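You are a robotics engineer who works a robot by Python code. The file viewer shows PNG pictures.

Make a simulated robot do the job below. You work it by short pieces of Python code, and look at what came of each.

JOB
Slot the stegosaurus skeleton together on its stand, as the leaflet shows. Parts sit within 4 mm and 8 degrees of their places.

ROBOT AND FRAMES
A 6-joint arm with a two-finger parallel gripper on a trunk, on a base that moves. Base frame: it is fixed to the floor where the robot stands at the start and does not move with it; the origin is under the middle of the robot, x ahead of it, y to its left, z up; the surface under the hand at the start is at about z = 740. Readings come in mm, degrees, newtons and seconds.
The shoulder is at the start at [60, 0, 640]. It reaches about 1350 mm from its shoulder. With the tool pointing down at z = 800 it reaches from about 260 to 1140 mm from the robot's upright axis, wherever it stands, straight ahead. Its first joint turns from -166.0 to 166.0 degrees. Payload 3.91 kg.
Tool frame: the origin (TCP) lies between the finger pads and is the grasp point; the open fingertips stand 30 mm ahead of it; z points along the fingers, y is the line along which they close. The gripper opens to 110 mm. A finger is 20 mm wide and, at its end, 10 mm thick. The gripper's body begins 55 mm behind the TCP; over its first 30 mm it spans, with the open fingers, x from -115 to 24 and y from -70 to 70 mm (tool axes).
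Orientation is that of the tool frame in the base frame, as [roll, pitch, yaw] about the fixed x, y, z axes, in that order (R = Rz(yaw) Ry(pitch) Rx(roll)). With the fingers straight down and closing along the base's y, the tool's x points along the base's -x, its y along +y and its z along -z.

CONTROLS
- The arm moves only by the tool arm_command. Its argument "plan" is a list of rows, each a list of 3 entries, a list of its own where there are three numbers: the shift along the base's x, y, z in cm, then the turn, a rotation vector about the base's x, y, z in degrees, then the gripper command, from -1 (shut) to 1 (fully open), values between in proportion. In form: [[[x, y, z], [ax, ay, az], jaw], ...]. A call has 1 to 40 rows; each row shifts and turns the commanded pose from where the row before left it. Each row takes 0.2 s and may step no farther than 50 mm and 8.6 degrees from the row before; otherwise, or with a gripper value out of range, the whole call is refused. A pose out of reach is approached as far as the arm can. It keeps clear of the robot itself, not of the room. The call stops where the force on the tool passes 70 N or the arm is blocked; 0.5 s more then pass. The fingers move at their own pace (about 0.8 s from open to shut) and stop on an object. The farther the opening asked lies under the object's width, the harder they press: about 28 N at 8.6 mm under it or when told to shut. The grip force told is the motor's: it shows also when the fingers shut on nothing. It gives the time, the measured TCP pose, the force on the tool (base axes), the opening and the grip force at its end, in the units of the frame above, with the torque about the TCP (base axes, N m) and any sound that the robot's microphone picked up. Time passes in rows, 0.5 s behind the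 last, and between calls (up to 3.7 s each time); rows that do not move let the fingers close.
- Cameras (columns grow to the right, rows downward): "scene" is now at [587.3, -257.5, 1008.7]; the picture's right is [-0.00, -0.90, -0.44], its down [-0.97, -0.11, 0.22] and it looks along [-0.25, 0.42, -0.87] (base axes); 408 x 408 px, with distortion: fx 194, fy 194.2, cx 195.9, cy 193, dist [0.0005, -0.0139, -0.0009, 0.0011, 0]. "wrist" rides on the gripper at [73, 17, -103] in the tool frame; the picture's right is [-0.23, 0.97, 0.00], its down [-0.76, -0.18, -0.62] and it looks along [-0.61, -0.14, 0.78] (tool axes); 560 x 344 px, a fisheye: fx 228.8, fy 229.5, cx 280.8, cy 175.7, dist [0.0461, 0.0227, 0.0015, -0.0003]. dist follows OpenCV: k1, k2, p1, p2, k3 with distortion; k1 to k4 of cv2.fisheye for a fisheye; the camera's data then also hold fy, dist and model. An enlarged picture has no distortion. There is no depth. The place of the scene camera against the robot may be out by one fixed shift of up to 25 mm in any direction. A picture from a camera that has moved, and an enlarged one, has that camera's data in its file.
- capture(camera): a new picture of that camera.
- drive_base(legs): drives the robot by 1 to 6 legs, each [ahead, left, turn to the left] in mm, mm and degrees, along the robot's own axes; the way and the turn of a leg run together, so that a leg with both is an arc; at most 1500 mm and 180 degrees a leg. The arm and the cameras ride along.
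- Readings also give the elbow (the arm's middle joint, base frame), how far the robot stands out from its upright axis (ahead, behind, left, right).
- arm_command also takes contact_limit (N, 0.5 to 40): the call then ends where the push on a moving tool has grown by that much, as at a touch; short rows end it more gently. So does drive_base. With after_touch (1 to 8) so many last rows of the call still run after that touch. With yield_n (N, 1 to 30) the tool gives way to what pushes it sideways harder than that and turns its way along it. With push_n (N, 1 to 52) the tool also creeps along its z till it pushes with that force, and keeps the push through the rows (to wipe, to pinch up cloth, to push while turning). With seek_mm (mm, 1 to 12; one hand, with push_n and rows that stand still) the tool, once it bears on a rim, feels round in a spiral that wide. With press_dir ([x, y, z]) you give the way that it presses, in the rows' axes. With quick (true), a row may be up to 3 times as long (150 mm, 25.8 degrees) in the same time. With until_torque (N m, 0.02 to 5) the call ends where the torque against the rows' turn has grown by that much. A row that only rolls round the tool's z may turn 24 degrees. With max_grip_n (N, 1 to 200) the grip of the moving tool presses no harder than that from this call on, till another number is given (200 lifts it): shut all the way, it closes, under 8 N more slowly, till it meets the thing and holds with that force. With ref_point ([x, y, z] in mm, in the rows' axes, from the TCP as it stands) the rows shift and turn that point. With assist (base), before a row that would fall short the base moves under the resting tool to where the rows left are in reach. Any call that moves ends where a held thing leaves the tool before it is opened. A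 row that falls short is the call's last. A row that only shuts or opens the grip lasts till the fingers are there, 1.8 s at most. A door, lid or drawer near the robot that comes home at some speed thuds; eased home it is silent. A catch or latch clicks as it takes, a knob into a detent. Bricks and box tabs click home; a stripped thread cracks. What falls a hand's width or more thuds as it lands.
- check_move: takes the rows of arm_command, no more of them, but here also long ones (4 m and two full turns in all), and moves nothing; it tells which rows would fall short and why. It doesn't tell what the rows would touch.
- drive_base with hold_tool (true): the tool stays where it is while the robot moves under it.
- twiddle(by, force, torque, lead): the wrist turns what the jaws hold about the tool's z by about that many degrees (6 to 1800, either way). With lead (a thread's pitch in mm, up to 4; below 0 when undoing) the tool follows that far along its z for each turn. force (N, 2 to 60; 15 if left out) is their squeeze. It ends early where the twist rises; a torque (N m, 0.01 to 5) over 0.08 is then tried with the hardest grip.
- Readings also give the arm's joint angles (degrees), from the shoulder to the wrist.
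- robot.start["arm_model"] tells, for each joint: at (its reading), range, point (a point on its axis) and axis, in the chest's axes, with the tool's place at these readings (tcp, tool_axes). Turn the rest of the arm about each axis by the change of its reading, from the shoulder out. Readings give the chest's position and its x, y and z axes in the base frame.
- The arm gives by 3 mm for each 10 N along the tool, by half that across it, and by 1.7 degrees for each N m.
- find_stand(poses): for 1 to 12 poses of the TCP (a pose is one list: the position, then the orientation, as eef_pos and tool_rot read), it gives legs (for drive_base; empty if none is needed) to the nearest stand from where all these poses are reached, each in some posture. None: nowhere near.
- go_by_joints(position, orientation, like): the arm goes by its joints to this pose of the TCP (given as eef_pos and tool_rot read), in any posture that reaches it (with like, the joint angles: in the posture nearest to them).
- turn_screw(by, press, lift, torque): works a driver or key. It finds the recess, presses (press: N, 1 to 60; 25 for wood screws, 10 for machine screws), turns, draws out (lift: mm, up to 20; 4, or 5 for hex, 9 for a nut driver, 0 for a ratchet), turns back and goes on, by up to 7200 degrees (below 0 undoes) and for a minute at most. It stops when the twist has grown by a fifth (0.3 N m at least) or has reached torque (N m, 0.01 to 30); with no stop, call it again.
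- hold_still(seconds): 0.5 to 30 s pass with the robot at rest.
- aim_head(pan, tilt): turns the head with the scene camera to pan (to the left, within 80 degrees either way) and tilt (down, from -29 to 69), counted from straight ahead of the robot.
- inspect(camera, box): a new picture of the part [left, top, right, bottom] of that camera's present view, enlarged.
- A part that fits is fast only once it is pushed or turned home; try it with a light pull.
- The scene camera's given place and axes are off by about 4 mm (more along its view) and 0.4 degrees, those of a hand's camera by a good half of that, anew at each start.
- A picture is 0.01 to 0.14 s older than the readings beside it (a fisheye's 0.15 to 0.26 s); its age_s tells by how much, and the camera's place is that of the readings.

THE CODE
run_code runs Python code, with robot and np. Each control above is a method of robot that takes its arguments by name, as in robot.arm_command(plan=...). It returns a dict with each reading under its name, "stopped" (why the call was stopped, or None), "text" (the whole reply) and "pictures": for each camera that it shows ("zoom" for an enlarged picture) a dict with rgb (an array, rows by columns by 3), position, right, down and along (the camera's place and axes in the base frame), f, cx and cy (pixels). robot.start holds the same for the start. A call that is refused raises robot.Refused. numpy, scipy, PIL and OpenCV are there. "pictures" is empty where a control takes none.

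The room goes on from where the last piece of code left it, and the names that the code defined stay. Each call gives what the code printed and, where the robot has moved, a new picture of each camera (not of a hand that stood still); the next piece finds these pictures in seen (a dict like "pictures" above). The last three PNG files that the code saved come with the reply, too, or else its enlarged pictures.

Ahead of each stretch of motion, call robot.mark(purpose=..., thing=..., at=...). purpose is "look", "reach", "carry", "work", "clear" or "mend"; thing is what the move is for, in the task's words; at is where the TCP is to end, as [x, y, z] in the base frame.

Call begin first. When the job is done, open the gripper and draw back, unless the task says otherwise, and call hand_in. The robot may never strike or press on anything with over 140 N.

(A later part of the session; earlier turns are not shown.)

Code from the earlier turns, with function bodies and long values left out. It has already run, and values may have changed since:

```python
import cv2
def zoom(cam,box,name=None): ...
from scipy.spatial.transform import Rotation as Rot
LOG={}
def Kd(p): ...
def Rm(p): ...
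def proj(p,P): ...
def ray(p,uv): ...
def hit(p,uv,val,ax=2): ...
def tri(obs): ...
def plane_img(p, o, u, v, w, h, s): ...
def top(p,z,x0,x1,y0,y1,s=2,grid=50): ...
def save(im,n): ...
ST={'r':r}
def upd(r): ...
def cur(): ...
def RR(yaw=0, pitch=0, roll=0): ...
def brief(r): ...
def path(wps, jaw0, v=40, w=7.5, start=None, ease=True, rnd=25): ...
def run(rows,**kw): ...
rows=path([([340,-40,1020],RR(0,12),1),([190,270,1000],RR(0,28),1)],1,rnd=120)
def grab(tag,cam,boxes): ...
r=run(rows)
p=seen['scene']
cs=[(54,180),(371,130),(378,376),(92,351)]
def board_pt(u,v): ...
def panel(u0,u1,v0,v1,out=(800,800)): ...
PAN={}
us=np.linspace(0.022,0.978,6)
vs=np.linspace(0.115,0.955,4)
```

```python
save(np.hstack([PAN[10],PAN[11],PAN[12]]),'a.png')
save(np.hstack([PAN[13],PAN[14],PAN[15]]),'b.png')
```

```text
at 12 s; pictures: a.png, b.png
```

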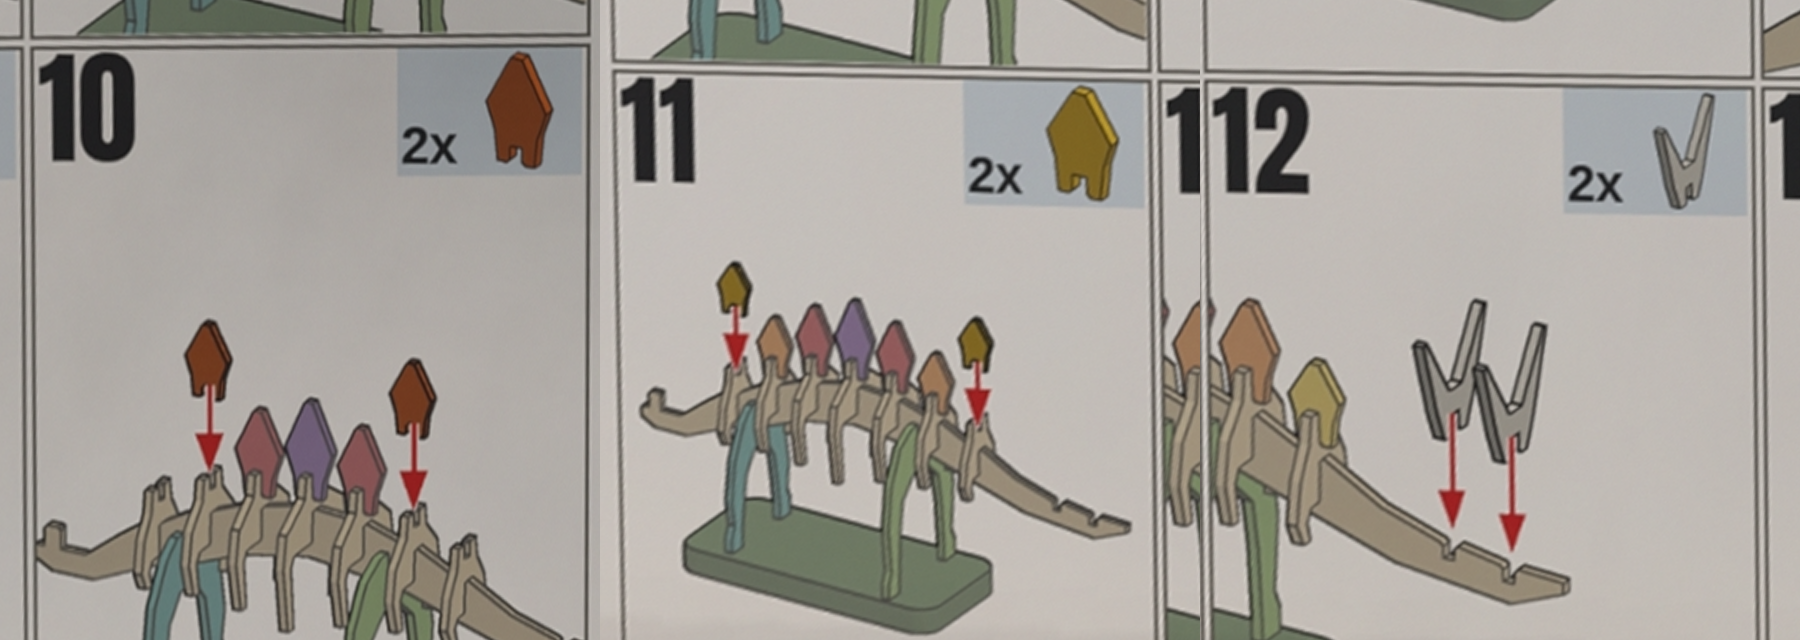

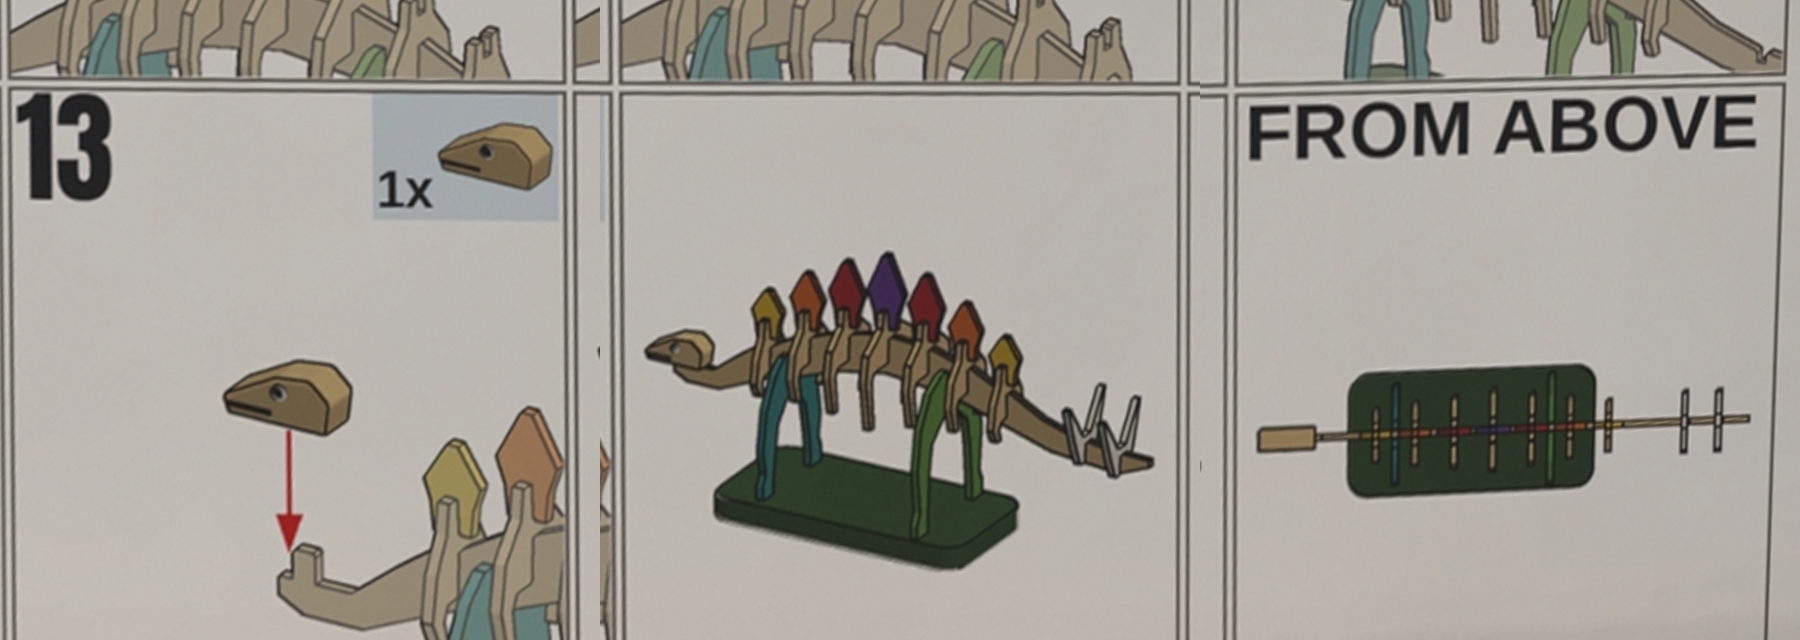

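```python
LOG['z5_a']=zoom('scene',[208,0,408,200])
LOG['z5_b']=zoom('scene',[0,60,160,220])
save(cv2.resize(LOG['s4']['rgb'],None,fx=2.5,fy=2.5,interpolation=cv2.INTER_CUBIC),'a.png')
save(cv2.resize(LOG['z5_a']['rgb'],None,fx=2,fy=2,interpolation=cv2.INTER_CUBIC),'b.png')
save(cv2.resize(LOG['z2_2']['rgb'],None,fx=2.5,fy=2.5,interpolation=cv2.INTER_CUBIC),'c.png')
print(LOG['s5']['position'],LOG['s4']['position'])
```

```text
[208, 0, 408, 200] (408, 408, 3) 359.2 -22.3 392.8
[0, 60, 160, 220] (408, 408, 3) 472.1 495.4 337.6
[ 311.8  293.2 1109.7] [ 664.  -284.8 1023.6]
at 12 s; pictures: a.png, b.png, c.png
```

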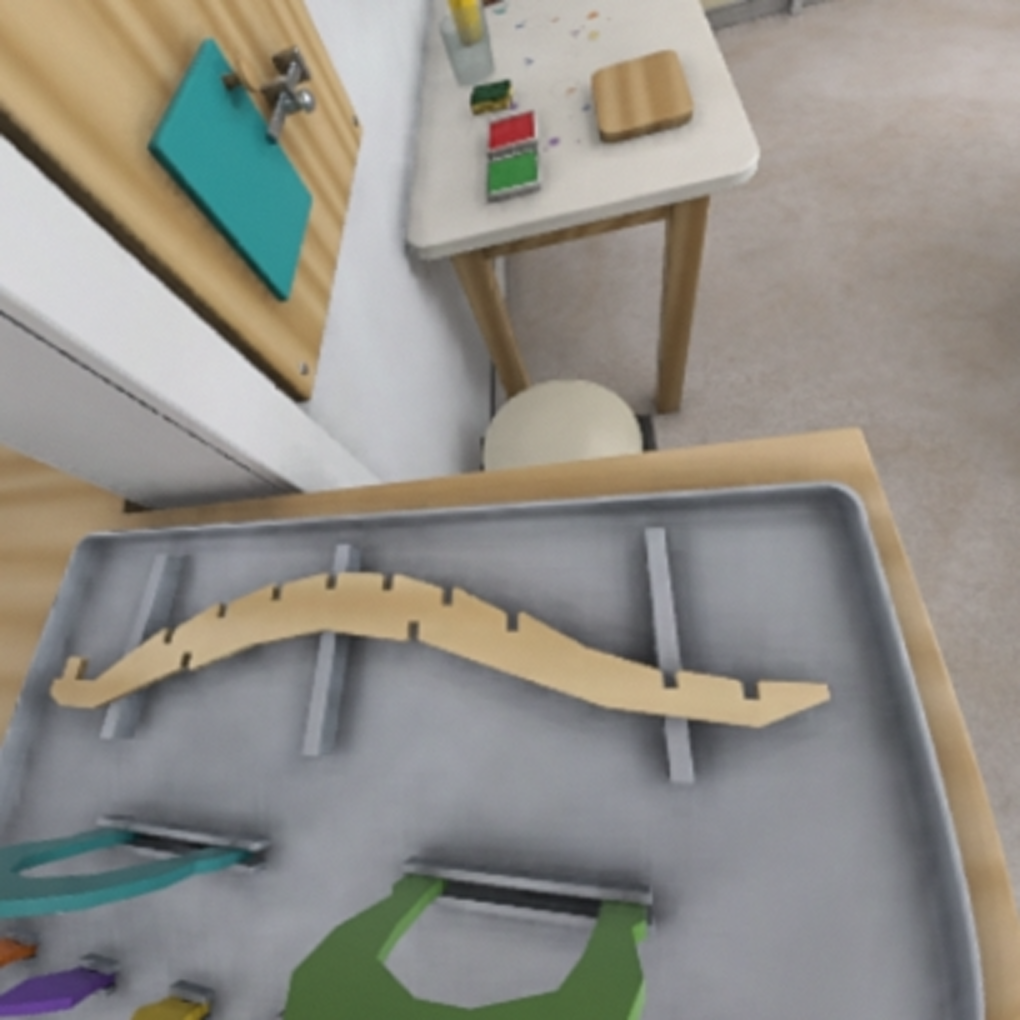

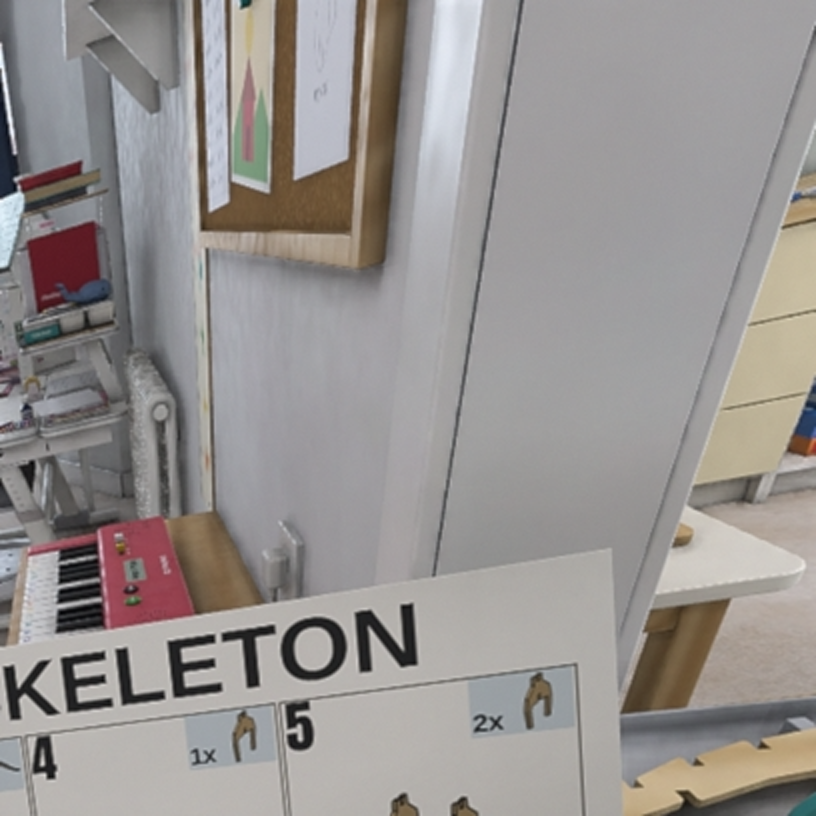

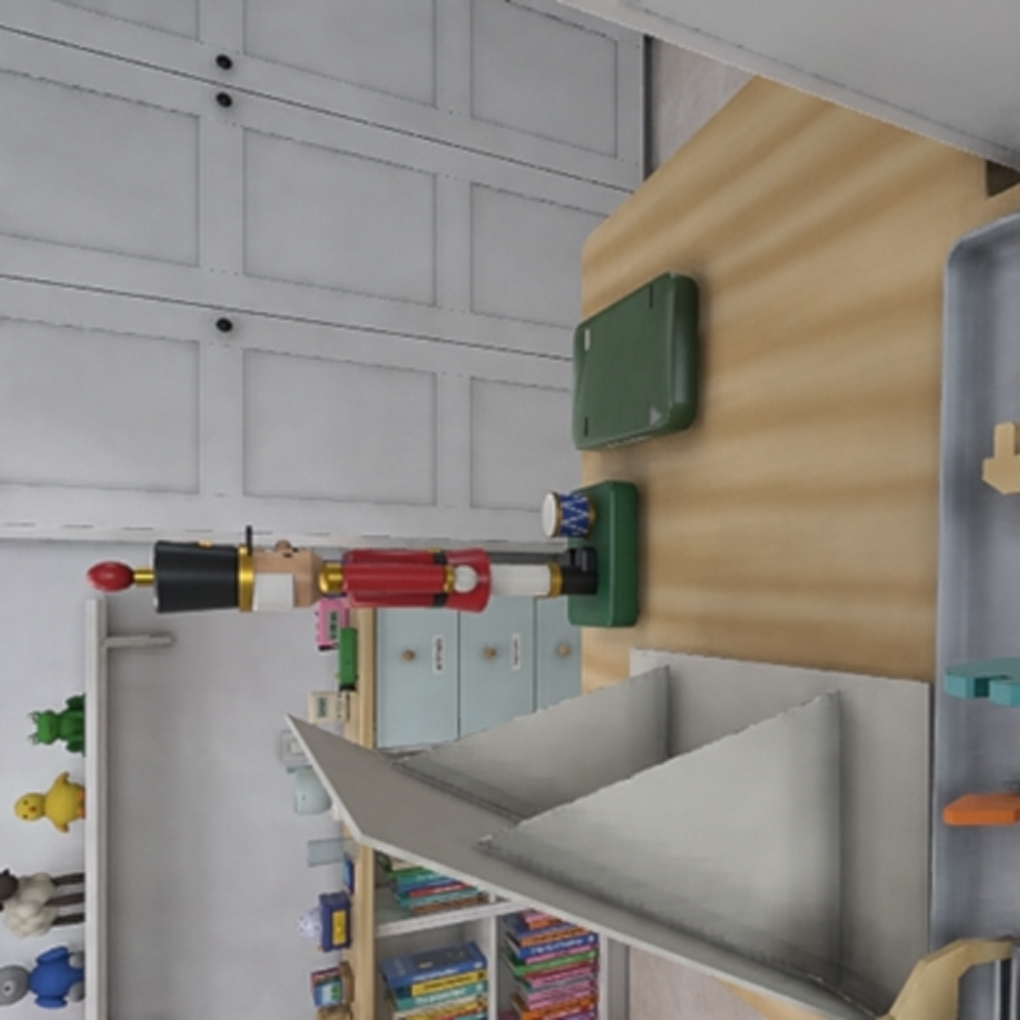

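```python
p=LOG['z2_2']; q=lambda u,v:( (u+0.5)/2.5-0.5,(v+0.5)/2.5-0.5)
print('table far',hit(p,q(583,245),740),hit(p,q(755,78),740),hit(p,q(582,690),740),'cut',hit(p,q(987,195),740),hit(p,q(987,160),740))
print('stand holes',[hit(p,q(*uv),760) for uv in [(586,338),(585,426),(652,295),(656,415)]])
print('stand base',hit(p,q(697,290),740),hit(p,q(695,415),740))
print('nut base',hit(p,q(637,485),740),hit(p,q(637,622),740))
print('nut top',tri([(p,q(110,576)),(LOG['s5'],(39,102))]))
print('easel top', tri([(p,q(360,842)),(LOG['s5'],(371,130))]), tri([(p,q(288,714)),(LOG['s5'],(54,180))]))
def vline(a,ua,b,ub):
    da=ray(a,ua)[:2]; db=ray(b,ub)[:2]
    t=np.linalg.solve(np.array([da,-db]).T,(b['position']-a['position'])[:2]); return a['position'][:2]+t[0]*da
s4=LOG['s4']; za=LOG['z5_a']; h=lambda u,v:(u/2,v/2)
print('wall dark line R',vline(s4,q(150,405),za,h(735,290)))
print('wall edge L',vline(s4,q(60,470),za,h(455,290)), vline(p,q(780,85),za,h(455,290)),vline(p,q(780,70),za,h(478,290)))
print('wall edge R',vline(s4,q(150,365),za,h(762,290)),vline(s4,q(150,272),za,h(762,290)))
print('table',hit(s4,q(862,429),740),hit(s4,q(128,512),740))
```

```text
table far [974.81 709.12 740.  ] [977.01 348.67 740.  ] [524.3  714.43 740.  ] cut [812.67 116.04 740.  ] [829.63 116.   740.  ]
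stand holes [array([861.79, 641.15, 760.  ]), array([779.68, 644.38, 760.  ]), array([859.41, 482.81, 760.  ]), array([762.38, 475.12, 760.  ])]
stand base [856.05 442.15 740.  ] [759.89 446.12 740.  ]
nut base [717.55 565.71 740.  ] [596.4  566.24 740.  ]
nut top (array([ 633.51,  615.11, 1106.11]), [array([0.2, 0. ]), array([-0.1, -0.1])])
easel top (array([ 529.99,  158.09, 1004.51]), [array([0.6, 0.3]), array([-0.2, -0.5])]) (array([ 533.51,  576.62, 1003.31]), [array([-0.5, -0.1]), array([0.2, 0.5])])
wall dark line R [817.14 -43.04]
wall edge L [817.48  92.06] [814.56  93.22] [813.18  82.38]
wall edge R [825.69 -61.49] [855.17 -81.83]
table [ 808.15 -427.46  740.  ] [812.69 105.67 740.  ]
at 12 s; pictures: none, as the robot has not moved
```

```python
def up(p,k=2.5,crop=None):
    im=p['rgb'] if isinstance(p,dict) else p
    if crop: im=im[crop[1]:crop[3],crop[0]:crop[2]]
    return cv2.resize(im,None,fx=k,fy=k,interpolation=cv2.INTER_CUBIC)
save(np.hstack([up(LOG['z4_1'],2),up(LOG['z4_2'],2)]),'a.png')
save(np.hstack([up(LOG['z0_1'],2),up(LOG['z0_2'],2)]),'b.png')
LOG['z5_c']=robot.inspect(camera='scene',box=[338,140,408,210])['pictures']['zoom']
LOG['zw5_a']=robot.inspect(camera='wrist',box=[40,90,230,230])['pictures']['zoom']
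save(up(LOG['zw5_a'],2),'c.png')
```

```text
at 12 s; pictures: a.png, b.png, c.png
```

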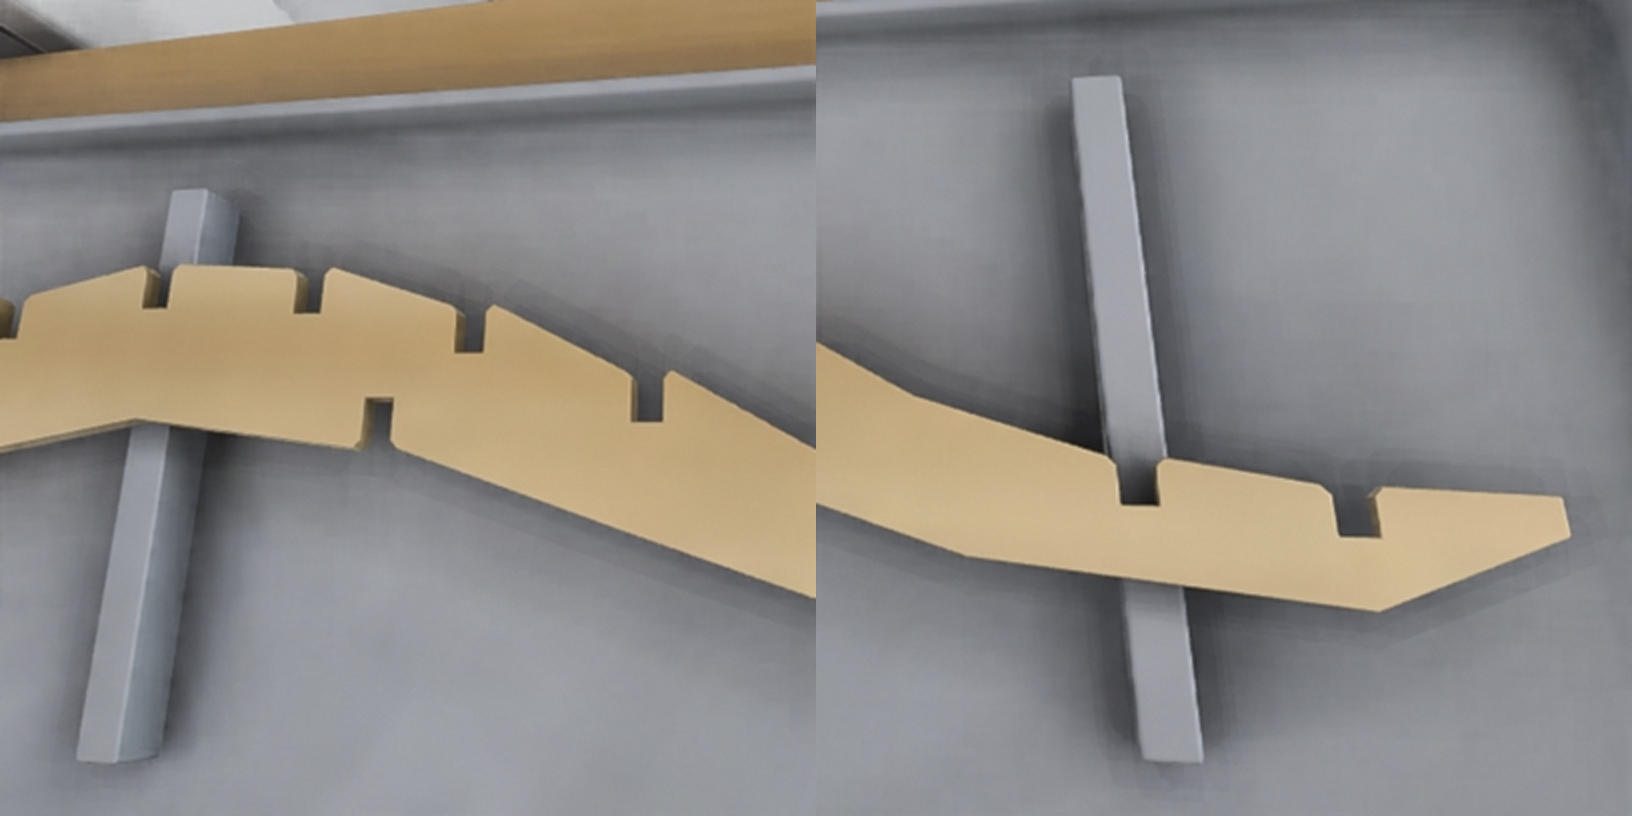

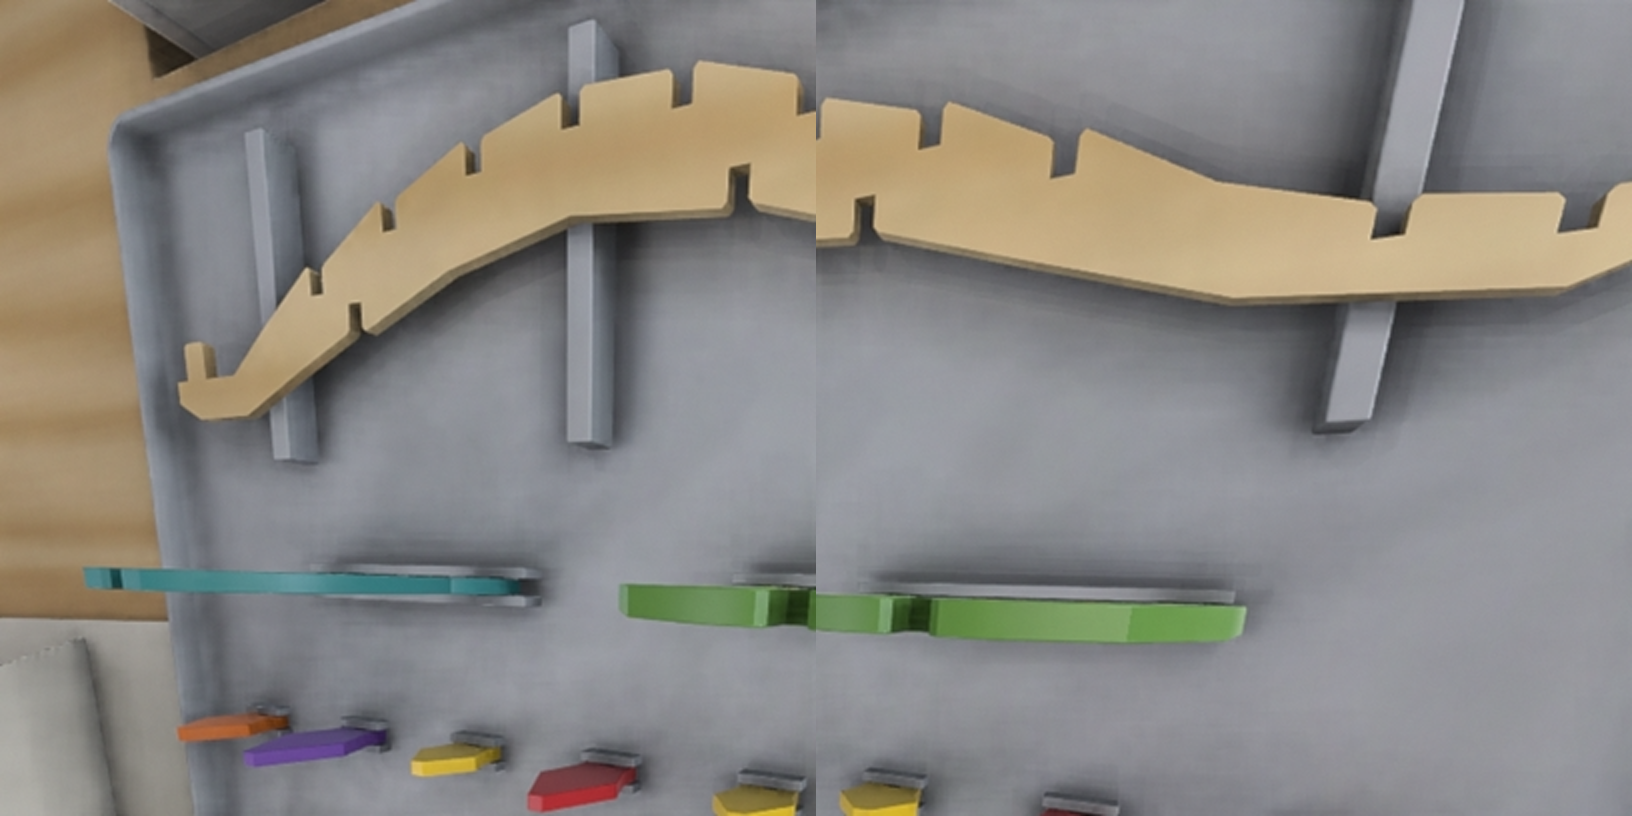

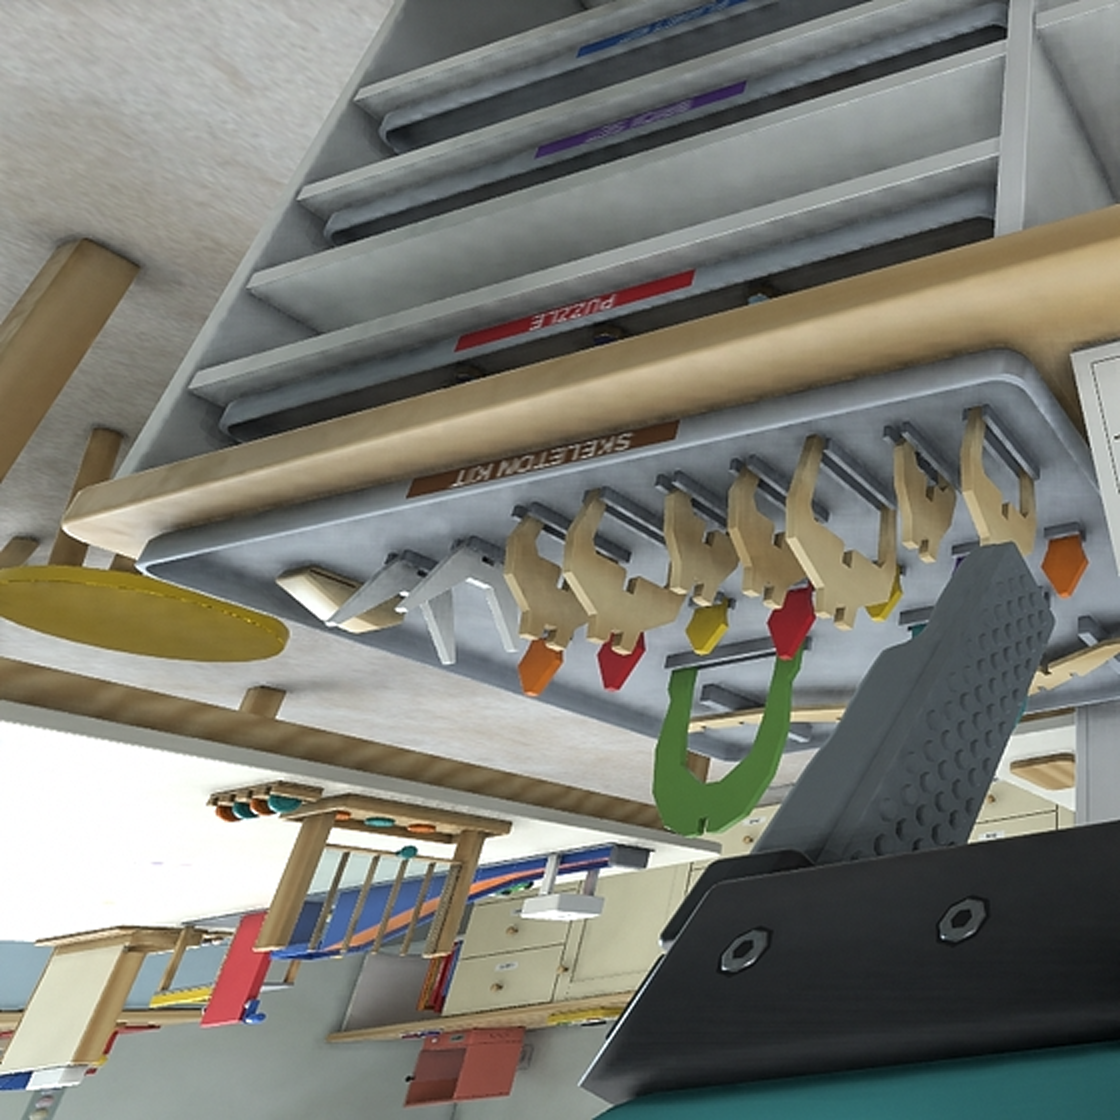

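```python
def U(k): return lambda u,v:((u+0.5)/k-0.5,(v+0.5)/k-0.5)
h=U(2); A=LOG['z4_1']; B=LOG['z0_1']; C=LOG['z4_2']; D=LOG['z0_2']
print('rail near top',tri([(A,h(118,762)),(B,h(592,441))]),tri([(A,h(78,760)),(B,h(567,441))]))
print('rail far top',tri([(A,h(207,190)),(B,h(596,20))]))
print('rail near bottom',tri([(A,h(160,757)),(B,h(610,448))]))
for zf in [740,743,746]:
    b=hit(A,h(160,757),zf); print(zf,b,hit(A,h(118,762),b[1],1))
print('spine',tri([(A,h(145,266)),(B,h(559,94))]),tri([(A,h(331,267)),(B,h(699,62))]),tri([(A,h(139,418)),(B,h(568,216))]))
print('spine',tri([(C,h(1159-816,505)),(D,h(1404-816,235))]),tri([(C,h(1379-816,610)),(D,h(1560-816,287))]))
```

```text
rail near top (array([ 639.99, -113.04,  752.29]), [array([0.7, 0.1]), array([-0.4, -0.1])]) (array([ 640.36, -104.07,  753.73]), [array([-0.5, -0.1]), array([0.3, 0.1])])
rail far top (array([ 760.26, -118.51,  755.08]), [array([0.3, 0.1]), array([-0.3, -0.1])])
rail near bottom (array([ 639.88, -112.88,  737.25]), [array([-0.6, -0.1]), array([0.3, 0.1])])
740 [ 640.07 -114.83  740.  ] [ 640.33 -114.83  755.63]
743 [ 640.32 -116.63  743.  ] [ 640.58 -116.63  758.47]
746 [ 640.58 -118.43  746.  ] [ 640.83 -118.43  761.3 ]
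spine (array([ 741.43, -107.32,  759.52]), [array([0., 0.]), array([-0., -0.])]) (array([ 737.68, -155.42,  760.37]), [array([0.5, 0.1]), array([-0.4, -0.1])]) (array([ 707.27, -110.21,  759.09]), [array([-1.5, -0.3]), array([1. , 0.3])])
spine (array([ 672.43, -306.08,  762.72]), [array([1.4, 0.5]), array([-1.1, -0.2])]) (array([ 656.45, -337.24,  762.39]), [array([-0.1, -0. ]), array([0., 0.])])
at 12 s; pictures: none, as the robot has not moved
```

```python
print(ST['r']['text'])
AM=robot.start['arm_model']
JI=[0,1,3,4,5,6]
def fk(q,chest=None):
    # returns joint points (base frame), tcp, R
    cp,ca=chest if chest is not None else (np.array(ST['r']['chest position']),np.array(ST['r']['chest axes']).T)
    R=np.eye(3); t=np.zeros(3); pts=[]; axs=[]
    for i in JI:
        a=np.array(AM['axis'][i]); a=a/np.linalg.norm(a); p=np.array(AM['point'][i])
        pw=R@p+t; aw=R@a; pts.append(cp+ca@pw); axs.append(ca@aw)
        Q=Rot.from_rotvec(aw*np.radians(q[i]-AM['at'][i])).as_matrix()
        R=Q@R; t=Q@(t-pw)+pw
    return np.array(pts),np.array(axs),cp+ca@(R@np.array(AM['tcp'])+t),ca@R@np.array(AM['tool_axes']).T
pts,axs,tcp,Rt=fk(ST['r']['joint angles']); print(pts,tcp,Rt)
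p=LOG['s1']
for a,b in [((58,327),(92,362)),((90,290),(122,318)),((15,385),(48,407))]:
    ra,rb=ray(p,a),ray(p,b); m=(ra+rb); m/=np.linalg.norm(m)
    d=np.array([68,21])-p['position'][:2]; t=d@m[:2]/(m[:2]@m[:2])
    print(p['position']+t*m, np.arccos(ra@rb)*t)
save(up(LOG['s1'],2.5),'a.png')
```

```text
clock: 12.4
eef_pos: [190.7, 268.6, 1002.1]
tool_rot: [179.7, 27.8, 179.9]
wrist_force: [-0.3, 0.8, -0.5]
moment: [0.03, -0.03, 0.01]
width: 110.4
grip_force: 0.0
joint angles: [-82.8, -32.3, 0.0, 125.2, -27.8, 83.8, 85.1]
elbow: [24.9, -276.4, 1167.0]
joints allow a turn about the tool's z of: [80.0, -250.0]
robot x, y, heading: [-1.8, -3.5, 0.1]
stands out: [305.0, 305.0, 339.0, 360.0]
chest position: [61.1, 0.4, 638.8]
chest axes: [[1.0, 0.0, -0.0009], [0.0, 1.0, 0.0005], [0.0009, -0.0005, 1.0]]
head pan, tilt: [15.0, -25.1]
[[  59.87    0.97  489.5 ]
 [  59.71    1.    639.5 ]
 [  24.13 -274.18 1165.34]
 [  46.35  -98.36 1202.67]
 [  92.9   270.3  1183.72]
 [ 125.75  270.63 1121.9 ]] [ 189.07  271.18 1002.67] [[-0.88 -0.    0.47]
 [ 0.    1.    0.  ]
 [-0.47  0.   -0.88]]
[ 71.91  27.22 894.64] 103.90395822346092
[ 69.2   22.94 798.09] 107.52784375523326
[ 77.72  35.85 992.48] 70.99511851338188
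at 12 s; pictures: a.png
```

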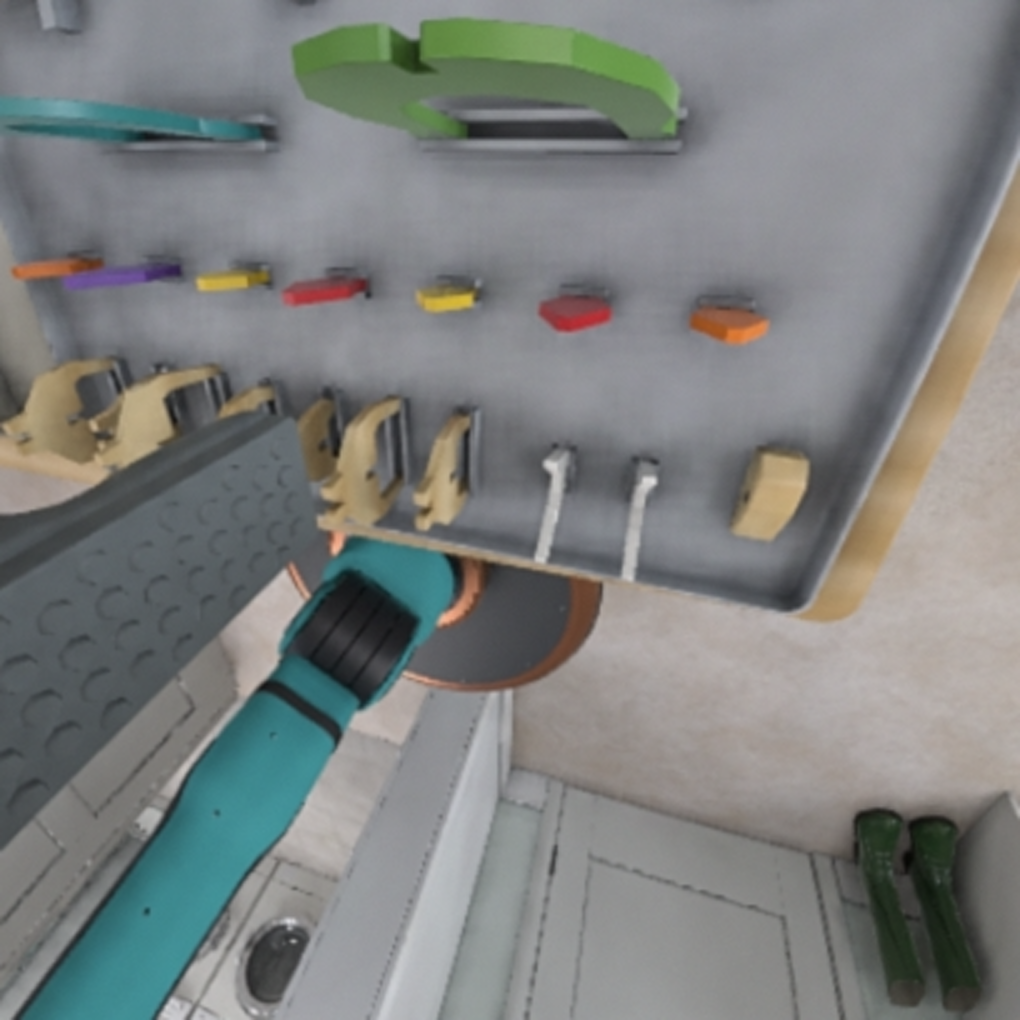

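```python
from scipy.optimize import least_squares
def chest_of(bx,by,hd=0):
    Rz=Rot.from_euler('z',hd,degrees=True).as_matrix()
    return np.array([bx,by,0])+Rz@np.array([62.5,3.0,639]),Rz
LO=np.array([AM['range'][i][0] for i in JI]); HI=np.array([AM['range'][i][1] for i in JI])
def full(x):
    q=np.zeros(7); q[JI]=x; return q
def ik(P,R,ch,q0=None):
    Rm_=R.as_matrix(); P=np.array(P,float)
    if q0 is None:
        w=ch[1].T@(P-205*Rm_[:,2]-ch[0]); a=-np.degrees(np.arctan2(w[1],w[0]))
        xl=ch[1].T@Rm_[:,0]; yaw=np.degrees(np.arctan2(-xl[1],-xl[0]))
        q0=[a,25,0,70,0,80,(-a-yaw+180)%360-180]
    def f(x):
        _,_,t,Rr=fk(full(x),ch)
        return np.r_[(t-P),200*Rot.from_matrix(Rr@Rm_.T).as_rotvec()]
    s=least_squares(f,np.clip(np.array(q0,float)[JI],LO+.1,HI-.1),bounds=(LO,HI),max_nfev=40)
    return full(s.x),np.linalg.norm(s.fun)
def seg(a,b,n): return a+np.linspace(0,1,n)[:,None]*(b-a)
OB={}
def mk_obs(nut=(623,594),e0=137,e1=556):
    ys=np.linspace(e0,e1,43); OB['easel']=(np.array([[520-0.57*(1005-z),y,z] for y in ys for z in np.linspace(745,1005,27)]),3)
    OB['fins']=(np.vstack([seg(np.array([550,y,742.]),np.array([490,y,946.]),20) for y in (222,473)]),3)
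    OB['nut']=(seg(np.array([nut[0],nut[1],760.]),np.array([nut[0],nut[1],1030.]),28),45)
    OB['nuttop']=(seg(np.array([nut[0],nut[1],1060.]),np.array([nut[0],nut[1],1103.]),6),16)
    W=[[805,y,z] for y in np.linspace(-95,75,18) for z in np.linspace(740,1400,45)]
    W+=[[x,y,z] for x,y in [(x,80) for x in range(805,1100,15)]+[(x,-100 if x<860 else -130) for x in range(805,1100,15)] for z in np.linspace(740,1400,45)]
    OB['wall']=(np.array(W,float),0)
mk_obs()
from scipy.spatial import cKDTree
def body(q,ch):
    pts,axs,t,R=fk(q,ch); sh,el,f0,wr=pts[1],pts[2],pts[3],pts[4]
    S=[(seg(sh,el,25),56,'upper'),(el[None],88,'elbow'),(seg(f0,wr,20),56,'fore'),(wr[None],66,'wrist'),(seg(wr,t-R[:,2]*120,5),52,'flange')]
    T=lambda L:np.array(L,float)@R.T+t
    S.append((T([[0,y,z] for y in (-50,-25,0,25,50) for z in (-80,-110)]),30,'hand'))
    S.append((T([[73,17,-110]]),30,'wcam'))
    S.append((T([[x,y,z] for x in(-65,-100) for y in (-25,25) for z in (-90,-140)]),38,'head'))
    return S
def clear(q,ch,det=False):
    best=(1e9,'','')
    for k,(P,rad) in OB.items():
        tr=OB.setdefault
        T=TREES[k]
        for S,rr,nm in body(q,ch):
            d=T.query(S)[0].min()-rr-rad
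            if d<best[0]: best=(round(d),nm,k)
    return best
TREES={k:cKDTree(v[0]) for k,v in OB.items()}
tg={'green':([805,458,900],90),'teal':([805,622,885],90),'spike2':([805,300,890],0),'rib7':([805,400,930],0),'rib4':([805,520,960],0),'rib3':([805,560,960],0),'rib2':([805,600,945],0),'rib1':([805,640,930],0),'skull':([805,730,890],90)}
for nm,(P,yaw) in tg.items():
    print(nm)
    for b in [(0,-100),(0,0),(0,100),(0,200),(0,300),(0,400),(0,600),(0,800),(0,1000),(200,1000),(400,1020),(600,1020)]:
        ch=chest_of(*b,0 if b[0]<300 else -45); q,e=ik(P,RR(0),ch); q2,e2=ik(np.array(P)+[0,0,70],RR(0),ch)
        print('  ',b,'err',round(e),round(e2),clear(q,ch) if e<3 else '')
```

```text
green
   (0, -100) err 0 0 (66, 'fore', 'easel')
   (0, 0) err 0 0 (86, 'wcam', 'nut')
   (0, 100) err 0 0 (86, 'wcam', 'nut')
   (0, 200) err 0 0 (86, 'wcam', 'nut')
   (0, 300) err 0 0 (86, 'wcam', 'nut')
   (0, 400) err 0 0 (84, 'fore', 'nuttop')
   (0, 600) err 0 0 (39, 'fore', 'nuttop')
   (0, 800) err 0 0 (-7, 'fore', 'nuttop')
   (0, 1000) err 0 0 (-50, 'fore', 'nuttop')
   (200, 1000) err 0 0 (-8, 'fore', 'nuttop')
   (400, 1020) err 0 0 (27, 'fore', 'nuttop')
   (600, 1020) err 0 0 (75, 'fore', 'nuttop')
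teal
   (0, -100) err 0 10 (-27, 'elbow', 'easel')
   (0, 0) err 0 0 (14, 'fore', 'nut')
   (0, 100) err 0 0 (10, 'fore', 'nuttop')
   (0, 200) err 0 0 (-4, 'fore', 'nuttop')
   (0, 300) err 0 0 (-18, 'fore', 'nuttop')
   (0, 400) err 0 0 (-30, 'fore', 'nuttop')
   (0, 600) err 0 0 (-27, 'fore', 'nuttop')
   (0, 800) err 0 0 (6, 'fore', 'nuttop')
   (0, 1000) err 0 0 (38, 'fore', 'nuttop')
   (200, 1000) err 0 0 (43, 'wcam', 'nut')
   (400, 1020) err 0 0 (43, 'wcam', 'nut')
   (600, 1020) err 0 0 (43, 'wcam', 'nut')
spike2
   (0, -100) err 0 0 (91, 'fore', 'easel')
   (0, 0) err 0 0 (98, 'fore', 'easel')
   (0, 100) err 0 0 (102, 'fore', 'easel')
   (0, 200) err 0 0 (104, 'fore', 'easel')
   (0, 300) err 0 0 (105, 'fore', 'easel')
   (0, 400) err 0 0 (104, 'fore', 'easel')
   (0, 600) err 0 0 (98, 'fore', 'easel')
   (0, 800) err 0 0 (73, 'fore', 'nuttop')
   (0, 1000) err 0 5 (-12, 'fore', 'easel')
   (200, 1000) err 0 0 (-17, 'fore', 'nuttop')
   (400, 1020) err 0 0 (11, 'fore', 'nuttop')
   (600, 1020) err 0 0 (69, 'fore', 'nuttop')
rib7
   (0, -100) err 0 0 (92, 'fore', 'easel')
   (0, 0) err 0 0 (109, 'fore', 'easel')
   (0, 100) err 0 0 (118, 'fore', 'easel')
   (0, 200) err 0 0 (123, 'fore', 'easel')
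   (0, 300) err 0 0 (125, 'fore', 'easel')
   (0, 400) err 0 0 (126, 'fore', 'easel')
   (0, 600) err 0 0 (85, 'fore', 'nuttop')
   (0, 800) err 0 0 (32, 'fore', 'nuttop')
   (0, 1000) err 0 0 (-29, 'fore', 'nuttop')
   (200, 1000) err 0 0 (0, 'fore', 'nuttop')
   (400, 1020) err 0 0 (34, 'fore', 'nuttop')
   (600, 1020) err 0 0 (82, 'fore', 'nuttop')
rib4
   (0, -100) err 0 0 (44, 'elbow', 'easel')
   (0, 0) err 0 0 (54, 'wcam', 'nut')
   (0, 100) err 0 0 (54, 'wcam', 'nut')
   (0, 200) err 0 0 (54, 'wcam', 'nut')
   (0, 300) err 0 0 (54, 'wcam', 'nut')
   (0, 400) err 0 0 (54, 'wcam', 'nut')
   (0, 600) err 0 0 (32, 'fore', 'nuttop')
   (0, 800) err 0 0 (12, 'fore', 'nuttop')
   (0, 1000) err 0 0 (3, 'fore', 'nuttop')
   (200, 1000) err 0 0 (40, 'fore', 'nuttop')
   (400, 1020) err 0 0 (54, 'wcam', 'nut')
   (600, 1020) err 0 0 (54, 'wcam', 'nut')
rib3
   (0, -100) err 0 10 (7, 'elbow', 'easel')
   (0, 0) err 0 0 (42, 'wcam', 'nut')
   (0, 100) err 0 0 (42, 'wcam', 'nut')
   (0, 200) err 0 0 (42, 'wcam', 'nut')
   (0, 300) err 0 0 (42, 'wcam', 'nut')
   (0, 400) err 0 0 (39, 'fore', 'nuttop')
   (0, 600) err 0 0 (20, 'fore', 'nuttop')
   (0, 800) err 0 0 (16, 'fore', 'nuttop')
   (0, 1000) err 0 0 (23, 'fore', 'nuttop')
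   (200, 1000) err 0 0 (42, 'wcam', 'nut')
   (400, 1020) err 0 0 (42, 'wcam', 'nut')
   (600, 1020) err 0 0 (42, 'wcam', 'nut')
rib2
   (0, -100) err 0 21 (-43, 'elbow', 'easel')
   (0, 0) err 0 0 (39, 'wcam', 'nut')
   (0, 100) err 0 0 (37, 'fore', 'nuttop')
   (0, 200) err 0 0 (30, 'fore', 'nuttop')
   (0, 300) err 0 0 (21, 'fore', 'nuttop')
   (0, 400) err 0 0 (13, 'fore', 'nuttop')
   (0, 600) err 0 0 (7, 'fore', 'nuttop')
   (0, 800) err 0 0 (20, 'fore', 'nuttop')
   (0, 1000) err 0 0 (39, 'fore', 'nuttop')
   (200, 1000) err 0 0 (39, 'wcam', 'nut')
   (400, 1020) err 0 0 (39, 'wcam', 'nut')
   (600, 1020) err 0 0 (39, 'wcam', 'nut')
rib1
   (0, -100) err 11 34 
   (0, 0) err 0 0 (13, 'fore', 'nuttop')
   (0, 100) err 0 0 (7, 'fore', 'nuttop')
   (0, 200) err 0 0 (0, 'fore', 'nuttop')
   (0, 300) err 0 0 (-4, 'fore', 'nuttop')
   (0, 400) err 0 0 (-6, 'fore', 'nuttop')
   (0, 600) err 0 0 (6, 'fore', 'nuttop')
   (0, 800) err 0 0 (33, 'fore', 'nuttop')
   (0, 1000) err 0 0 (51, 'wcam', 'nut')
   (200, 1000) err 0 0 (51, 'wcam', 'nut')
   (400, 1020) err 0 0 (51, 'wcam', 'nut')
   (600, 1020) err 0 0 (51, 'wcam', 'nut')
skull
   (0, -100) err 42 62 
   (0, 0) err 0 16 (-66, 'fore', 'nut')
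   (0, 100) err 0 0 (-56, 'fore', 'nuttop')
   (0, 200) err 0 0 (-51, 'fore', 'nuttop')
   (0, 300) err 0 0 (-29, 'fore', 'nuttop')
   (0, 400) err 0 0 (-6, 'fore', 'nuttop')
   (0, 600) err 0 0 (41, 'fore', 'nuttop')
   (0, 800) err 0 0 (86, 'fore', 'nuttop')
   (0, 1000) err 0 0 (111, 'fore', 'nut')
   (200, 1000) err 0 0 (113, 'wcam', 'nut')
   (400, 1020) err 0 0 (113, 'wcam', 'nut')
   (600, 1020) err 0 0 (113, 'wcam', 'nut')
at 12 s; pictures: none, as the robot has not moved
```

```python
W5=LOG['zw5_a']; h=U(2); g=U(2.5)
print('green slot bottom', tri([(W5,h(702,820)),(LOG['w0'],(337,147))]))
print('scene: green top', tri([(LOG['s1'],g(420,60)),(LOG['z0_2'],h(932-816,634))]))
print(hit(W5,h(702,832),575,0), hit(W5,h(684,672),575,0), hit(W5,h(790,655),575,0))
print(hit(LOG['z0_5'],(289,238),750),hit(LOG['z0_5'],(333,231),750),hit(LOG['z0_5'],(370,223),750),hit(LOG['z0_5'],(418,215),750))
save(np.hstack([up(LOG['z1_1'],2),up(LOG['z2_3'],2)]),'a.png')
```

```text
green slot bottom (array([ 581.61, -259.47,  875.74]), [array([-3.7, -2.3]), array([3.3, 4. ])])
scene: green top (array([ 581.94, -228.44,  890.01]), [array([ 0.6, -0.5]), array([-0.9,  0.6])])
[ 575.   -243.26  891.71] [ 575.   -288.84  757.5 ] [ 575.   -193.34  761.51]
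[ 565.77 -299.52  750.  ] [ 573.56 -186.19  750.  ] [574.35 -97.45 750.  ] [581.08  10.67 750.  ]
at 12 s; pictures: a.png
```

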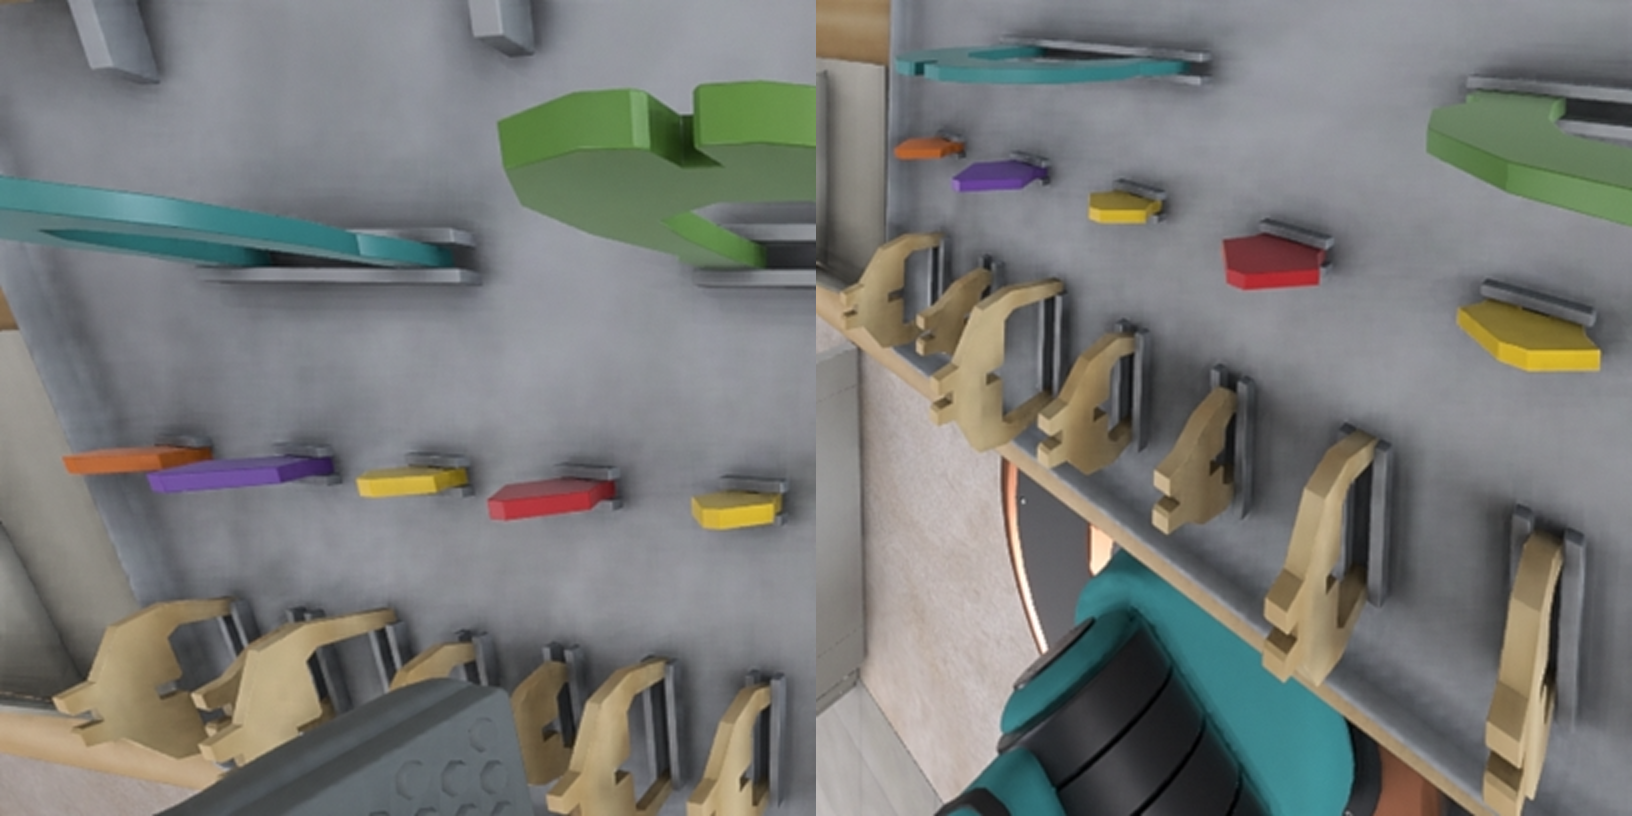

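```python
def jaw(mm): return -1+2*mm/110
def check_path(rows,base=None,start=None):
    p,R=start if start is not None else cur()
    ch=chest_of(*base) if base is not None else (np.array(ST['r']['chest position']),np.array(ST['r']['chest axes']).T)
    q=ST['r']['joint angles'] if base is None and start is None else None; out=[]
    for s,w,_ in rows:
        p=p+np.array(s)*10; R=Rot.from_rotvec(w,degrees=True)*R
        q,e=ik(p,R,ch,q); out.append((clear(q,ch),round(e),np.round(p).tolist()))
    m=min(out,key=lambda o:o[0][0]); print(len(rows),'rows; min clearance',m,'max ik err',max(o[1] for o in out),'end q',np.round(q))
    return m[0][0]
robot.mark(purpose='reach',thing='green leg',at=[574,-245,895])
rows=path([([300,-30,1030],RR(-25,12),jaw(80)),([560,-240,1010],RR(-88),jaw(36)),([574,-245,950],RR(-92),jaw(34))],1,rnd=110)
if check_path(rows)>20:
    upd(robot.aim_head(pan=-15,tilt=22)); print(ST['r']['head pan, tilt'])
    r=run(rows)
```

```text
20 rows; min clearance ((194, 'head', 'easel'), 0, [275.0, 41.0, 1023.0]) max ik err 0 end q [ 26.  -2.   0. 105.  -0.  77.  66.]
[-14.9, 21.9]
{'stopped': None, 'clock': 19.4, 'eef_pos': [573.1, -241.8, 949.9], 'tool_rot': [-179.8, 0.1, 88.1], 'wrist_force': [0.3, 0.0, -0.2], 'moment': [0.03, 0.01, 0.01], 'width': 35.2, 'grip_force': 0.0, 'joint angles': [25.3, -2.4, 0.0, 105.3, -0.1, 77.0, 66.6]}
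  >> ["joints allow a turn about the tool's z of: [100.0, -240.0]"]
at 19 s; pictures: scene, wrist
```

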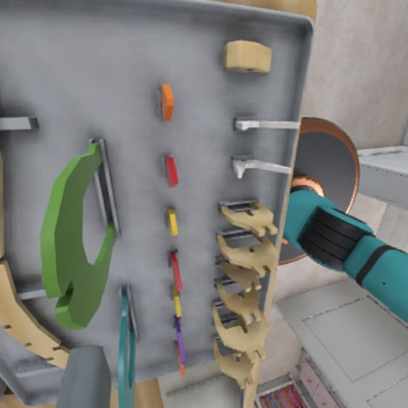

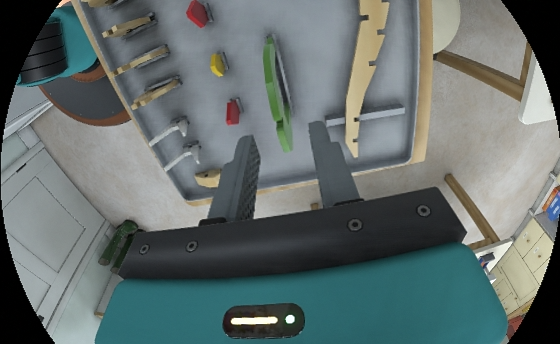

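```python
c1=robot.capture(camera='wrist'); print(c1.keys(), c1['text'])
def camT(p): return np.array(p['position'],float),Rm(p).T
def mount(p,pos,rot):
    R=Rot.from_euler('xyz',rot,degrees=True).as_matrix(); c,Rc=camT(p)
    return R.T@(c-np.array(pos)),R.T@Rc
print(mount(LOG['w0'],robot.start['eef_pos'],robot.start['tool_rot']))
print(mount(r['pictures']['wrist'],r['eef_pos'],r['tool_rot']))
print(mount(r['pictures']['scene'],r['eef_pos'],r['tool_rot']))
print(r['pictures']['wrist']['position'],seen['wrist']['position'],c1['pictures']['wrist']['position'])
LOG['s6']=seen['scene']; LOG['w6']=seen['wrist']
LOG['zw6_a']=zoom('wrist',[225,60,345,180]); LOG['zs6_a']=zoom('scene',[0,260,148,408])
print(LOG['zw6_a']['position'])
save(up(LOG['zw6_a'],2),'a.png'); save(up(LOG['zs6_a'],2.5),'b.png')
```

```text
dict_keys(['stopped', 'text', 'taken', 'pictures']) taken
(array([  72.3 ,   13.92, -105.52]), array([[-0.23, -0.76, -0.61],
       [ 0.97, -0.18, -0.14],
       [-0.  , -0.62,  0.78]]))
Traceback (most recent call last):
  File "code26", line 8, in <module>
    print(mount(r['pictures']['wrist'],r['eef_pos'],r['tool_rot']))
                ~~~~~~~~~~~~~^^^^^^^^^
KeyError: 'wrist'
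at 19 s; pictures: none, as the robot has not moved
```

```python
print(mount(LOG['w5'],[190.7,268.6,1002.1],[179.7,27.8,179.9])[0])
print(mount(seen['wrist'],r['eef_pos'],r['tool_rot'])[0], mount(seen['scene'],r['eef_pos'],r['tool_rot'])[0])
print(seen['wrist']['position'],c1['pictures']['wrist']['position'])
cm=robot.check_move(plan=[[[0,0,0],[0,0,0],jaw(34)]]); print(cm.keys(),cm['text'])
LOG['s6']=seen['scene']; LOG['w6']=seen['wrist']
LOG['zw6_a']=zoom('wrist',[225,60,345,180]); LOG['zs6_a']=zoom('scene',[0,260,148,408])
print(LOG['zw6_a']['position'])
save(up(LOG['zw6_a'],2),'a.png'); save(up(LOG['zs6_a'],2.5),'b.png')
```

```text
[  71.24   15.55 -103.72]
[  71.02   16.78 -104.88] [-65.85 -29.79 -17.18]
[ 592.6 -171.2 1054.6] [ 592.6 -171.2 1054.6]
dict_keys(['stopped', 'text', 'every row is in reach', 'pictures']) every row is in reach
[225, 60, 345, 180] (560, 560, 3) 970.1 259.4 540.4
[0, 260, 148, 408] (408, 408, 3) 443.4 515.0 -153.3
[ 592.6 -171.2 1054.6]
at 19 s; pictures: scene, wrist, a.png, b.png
```

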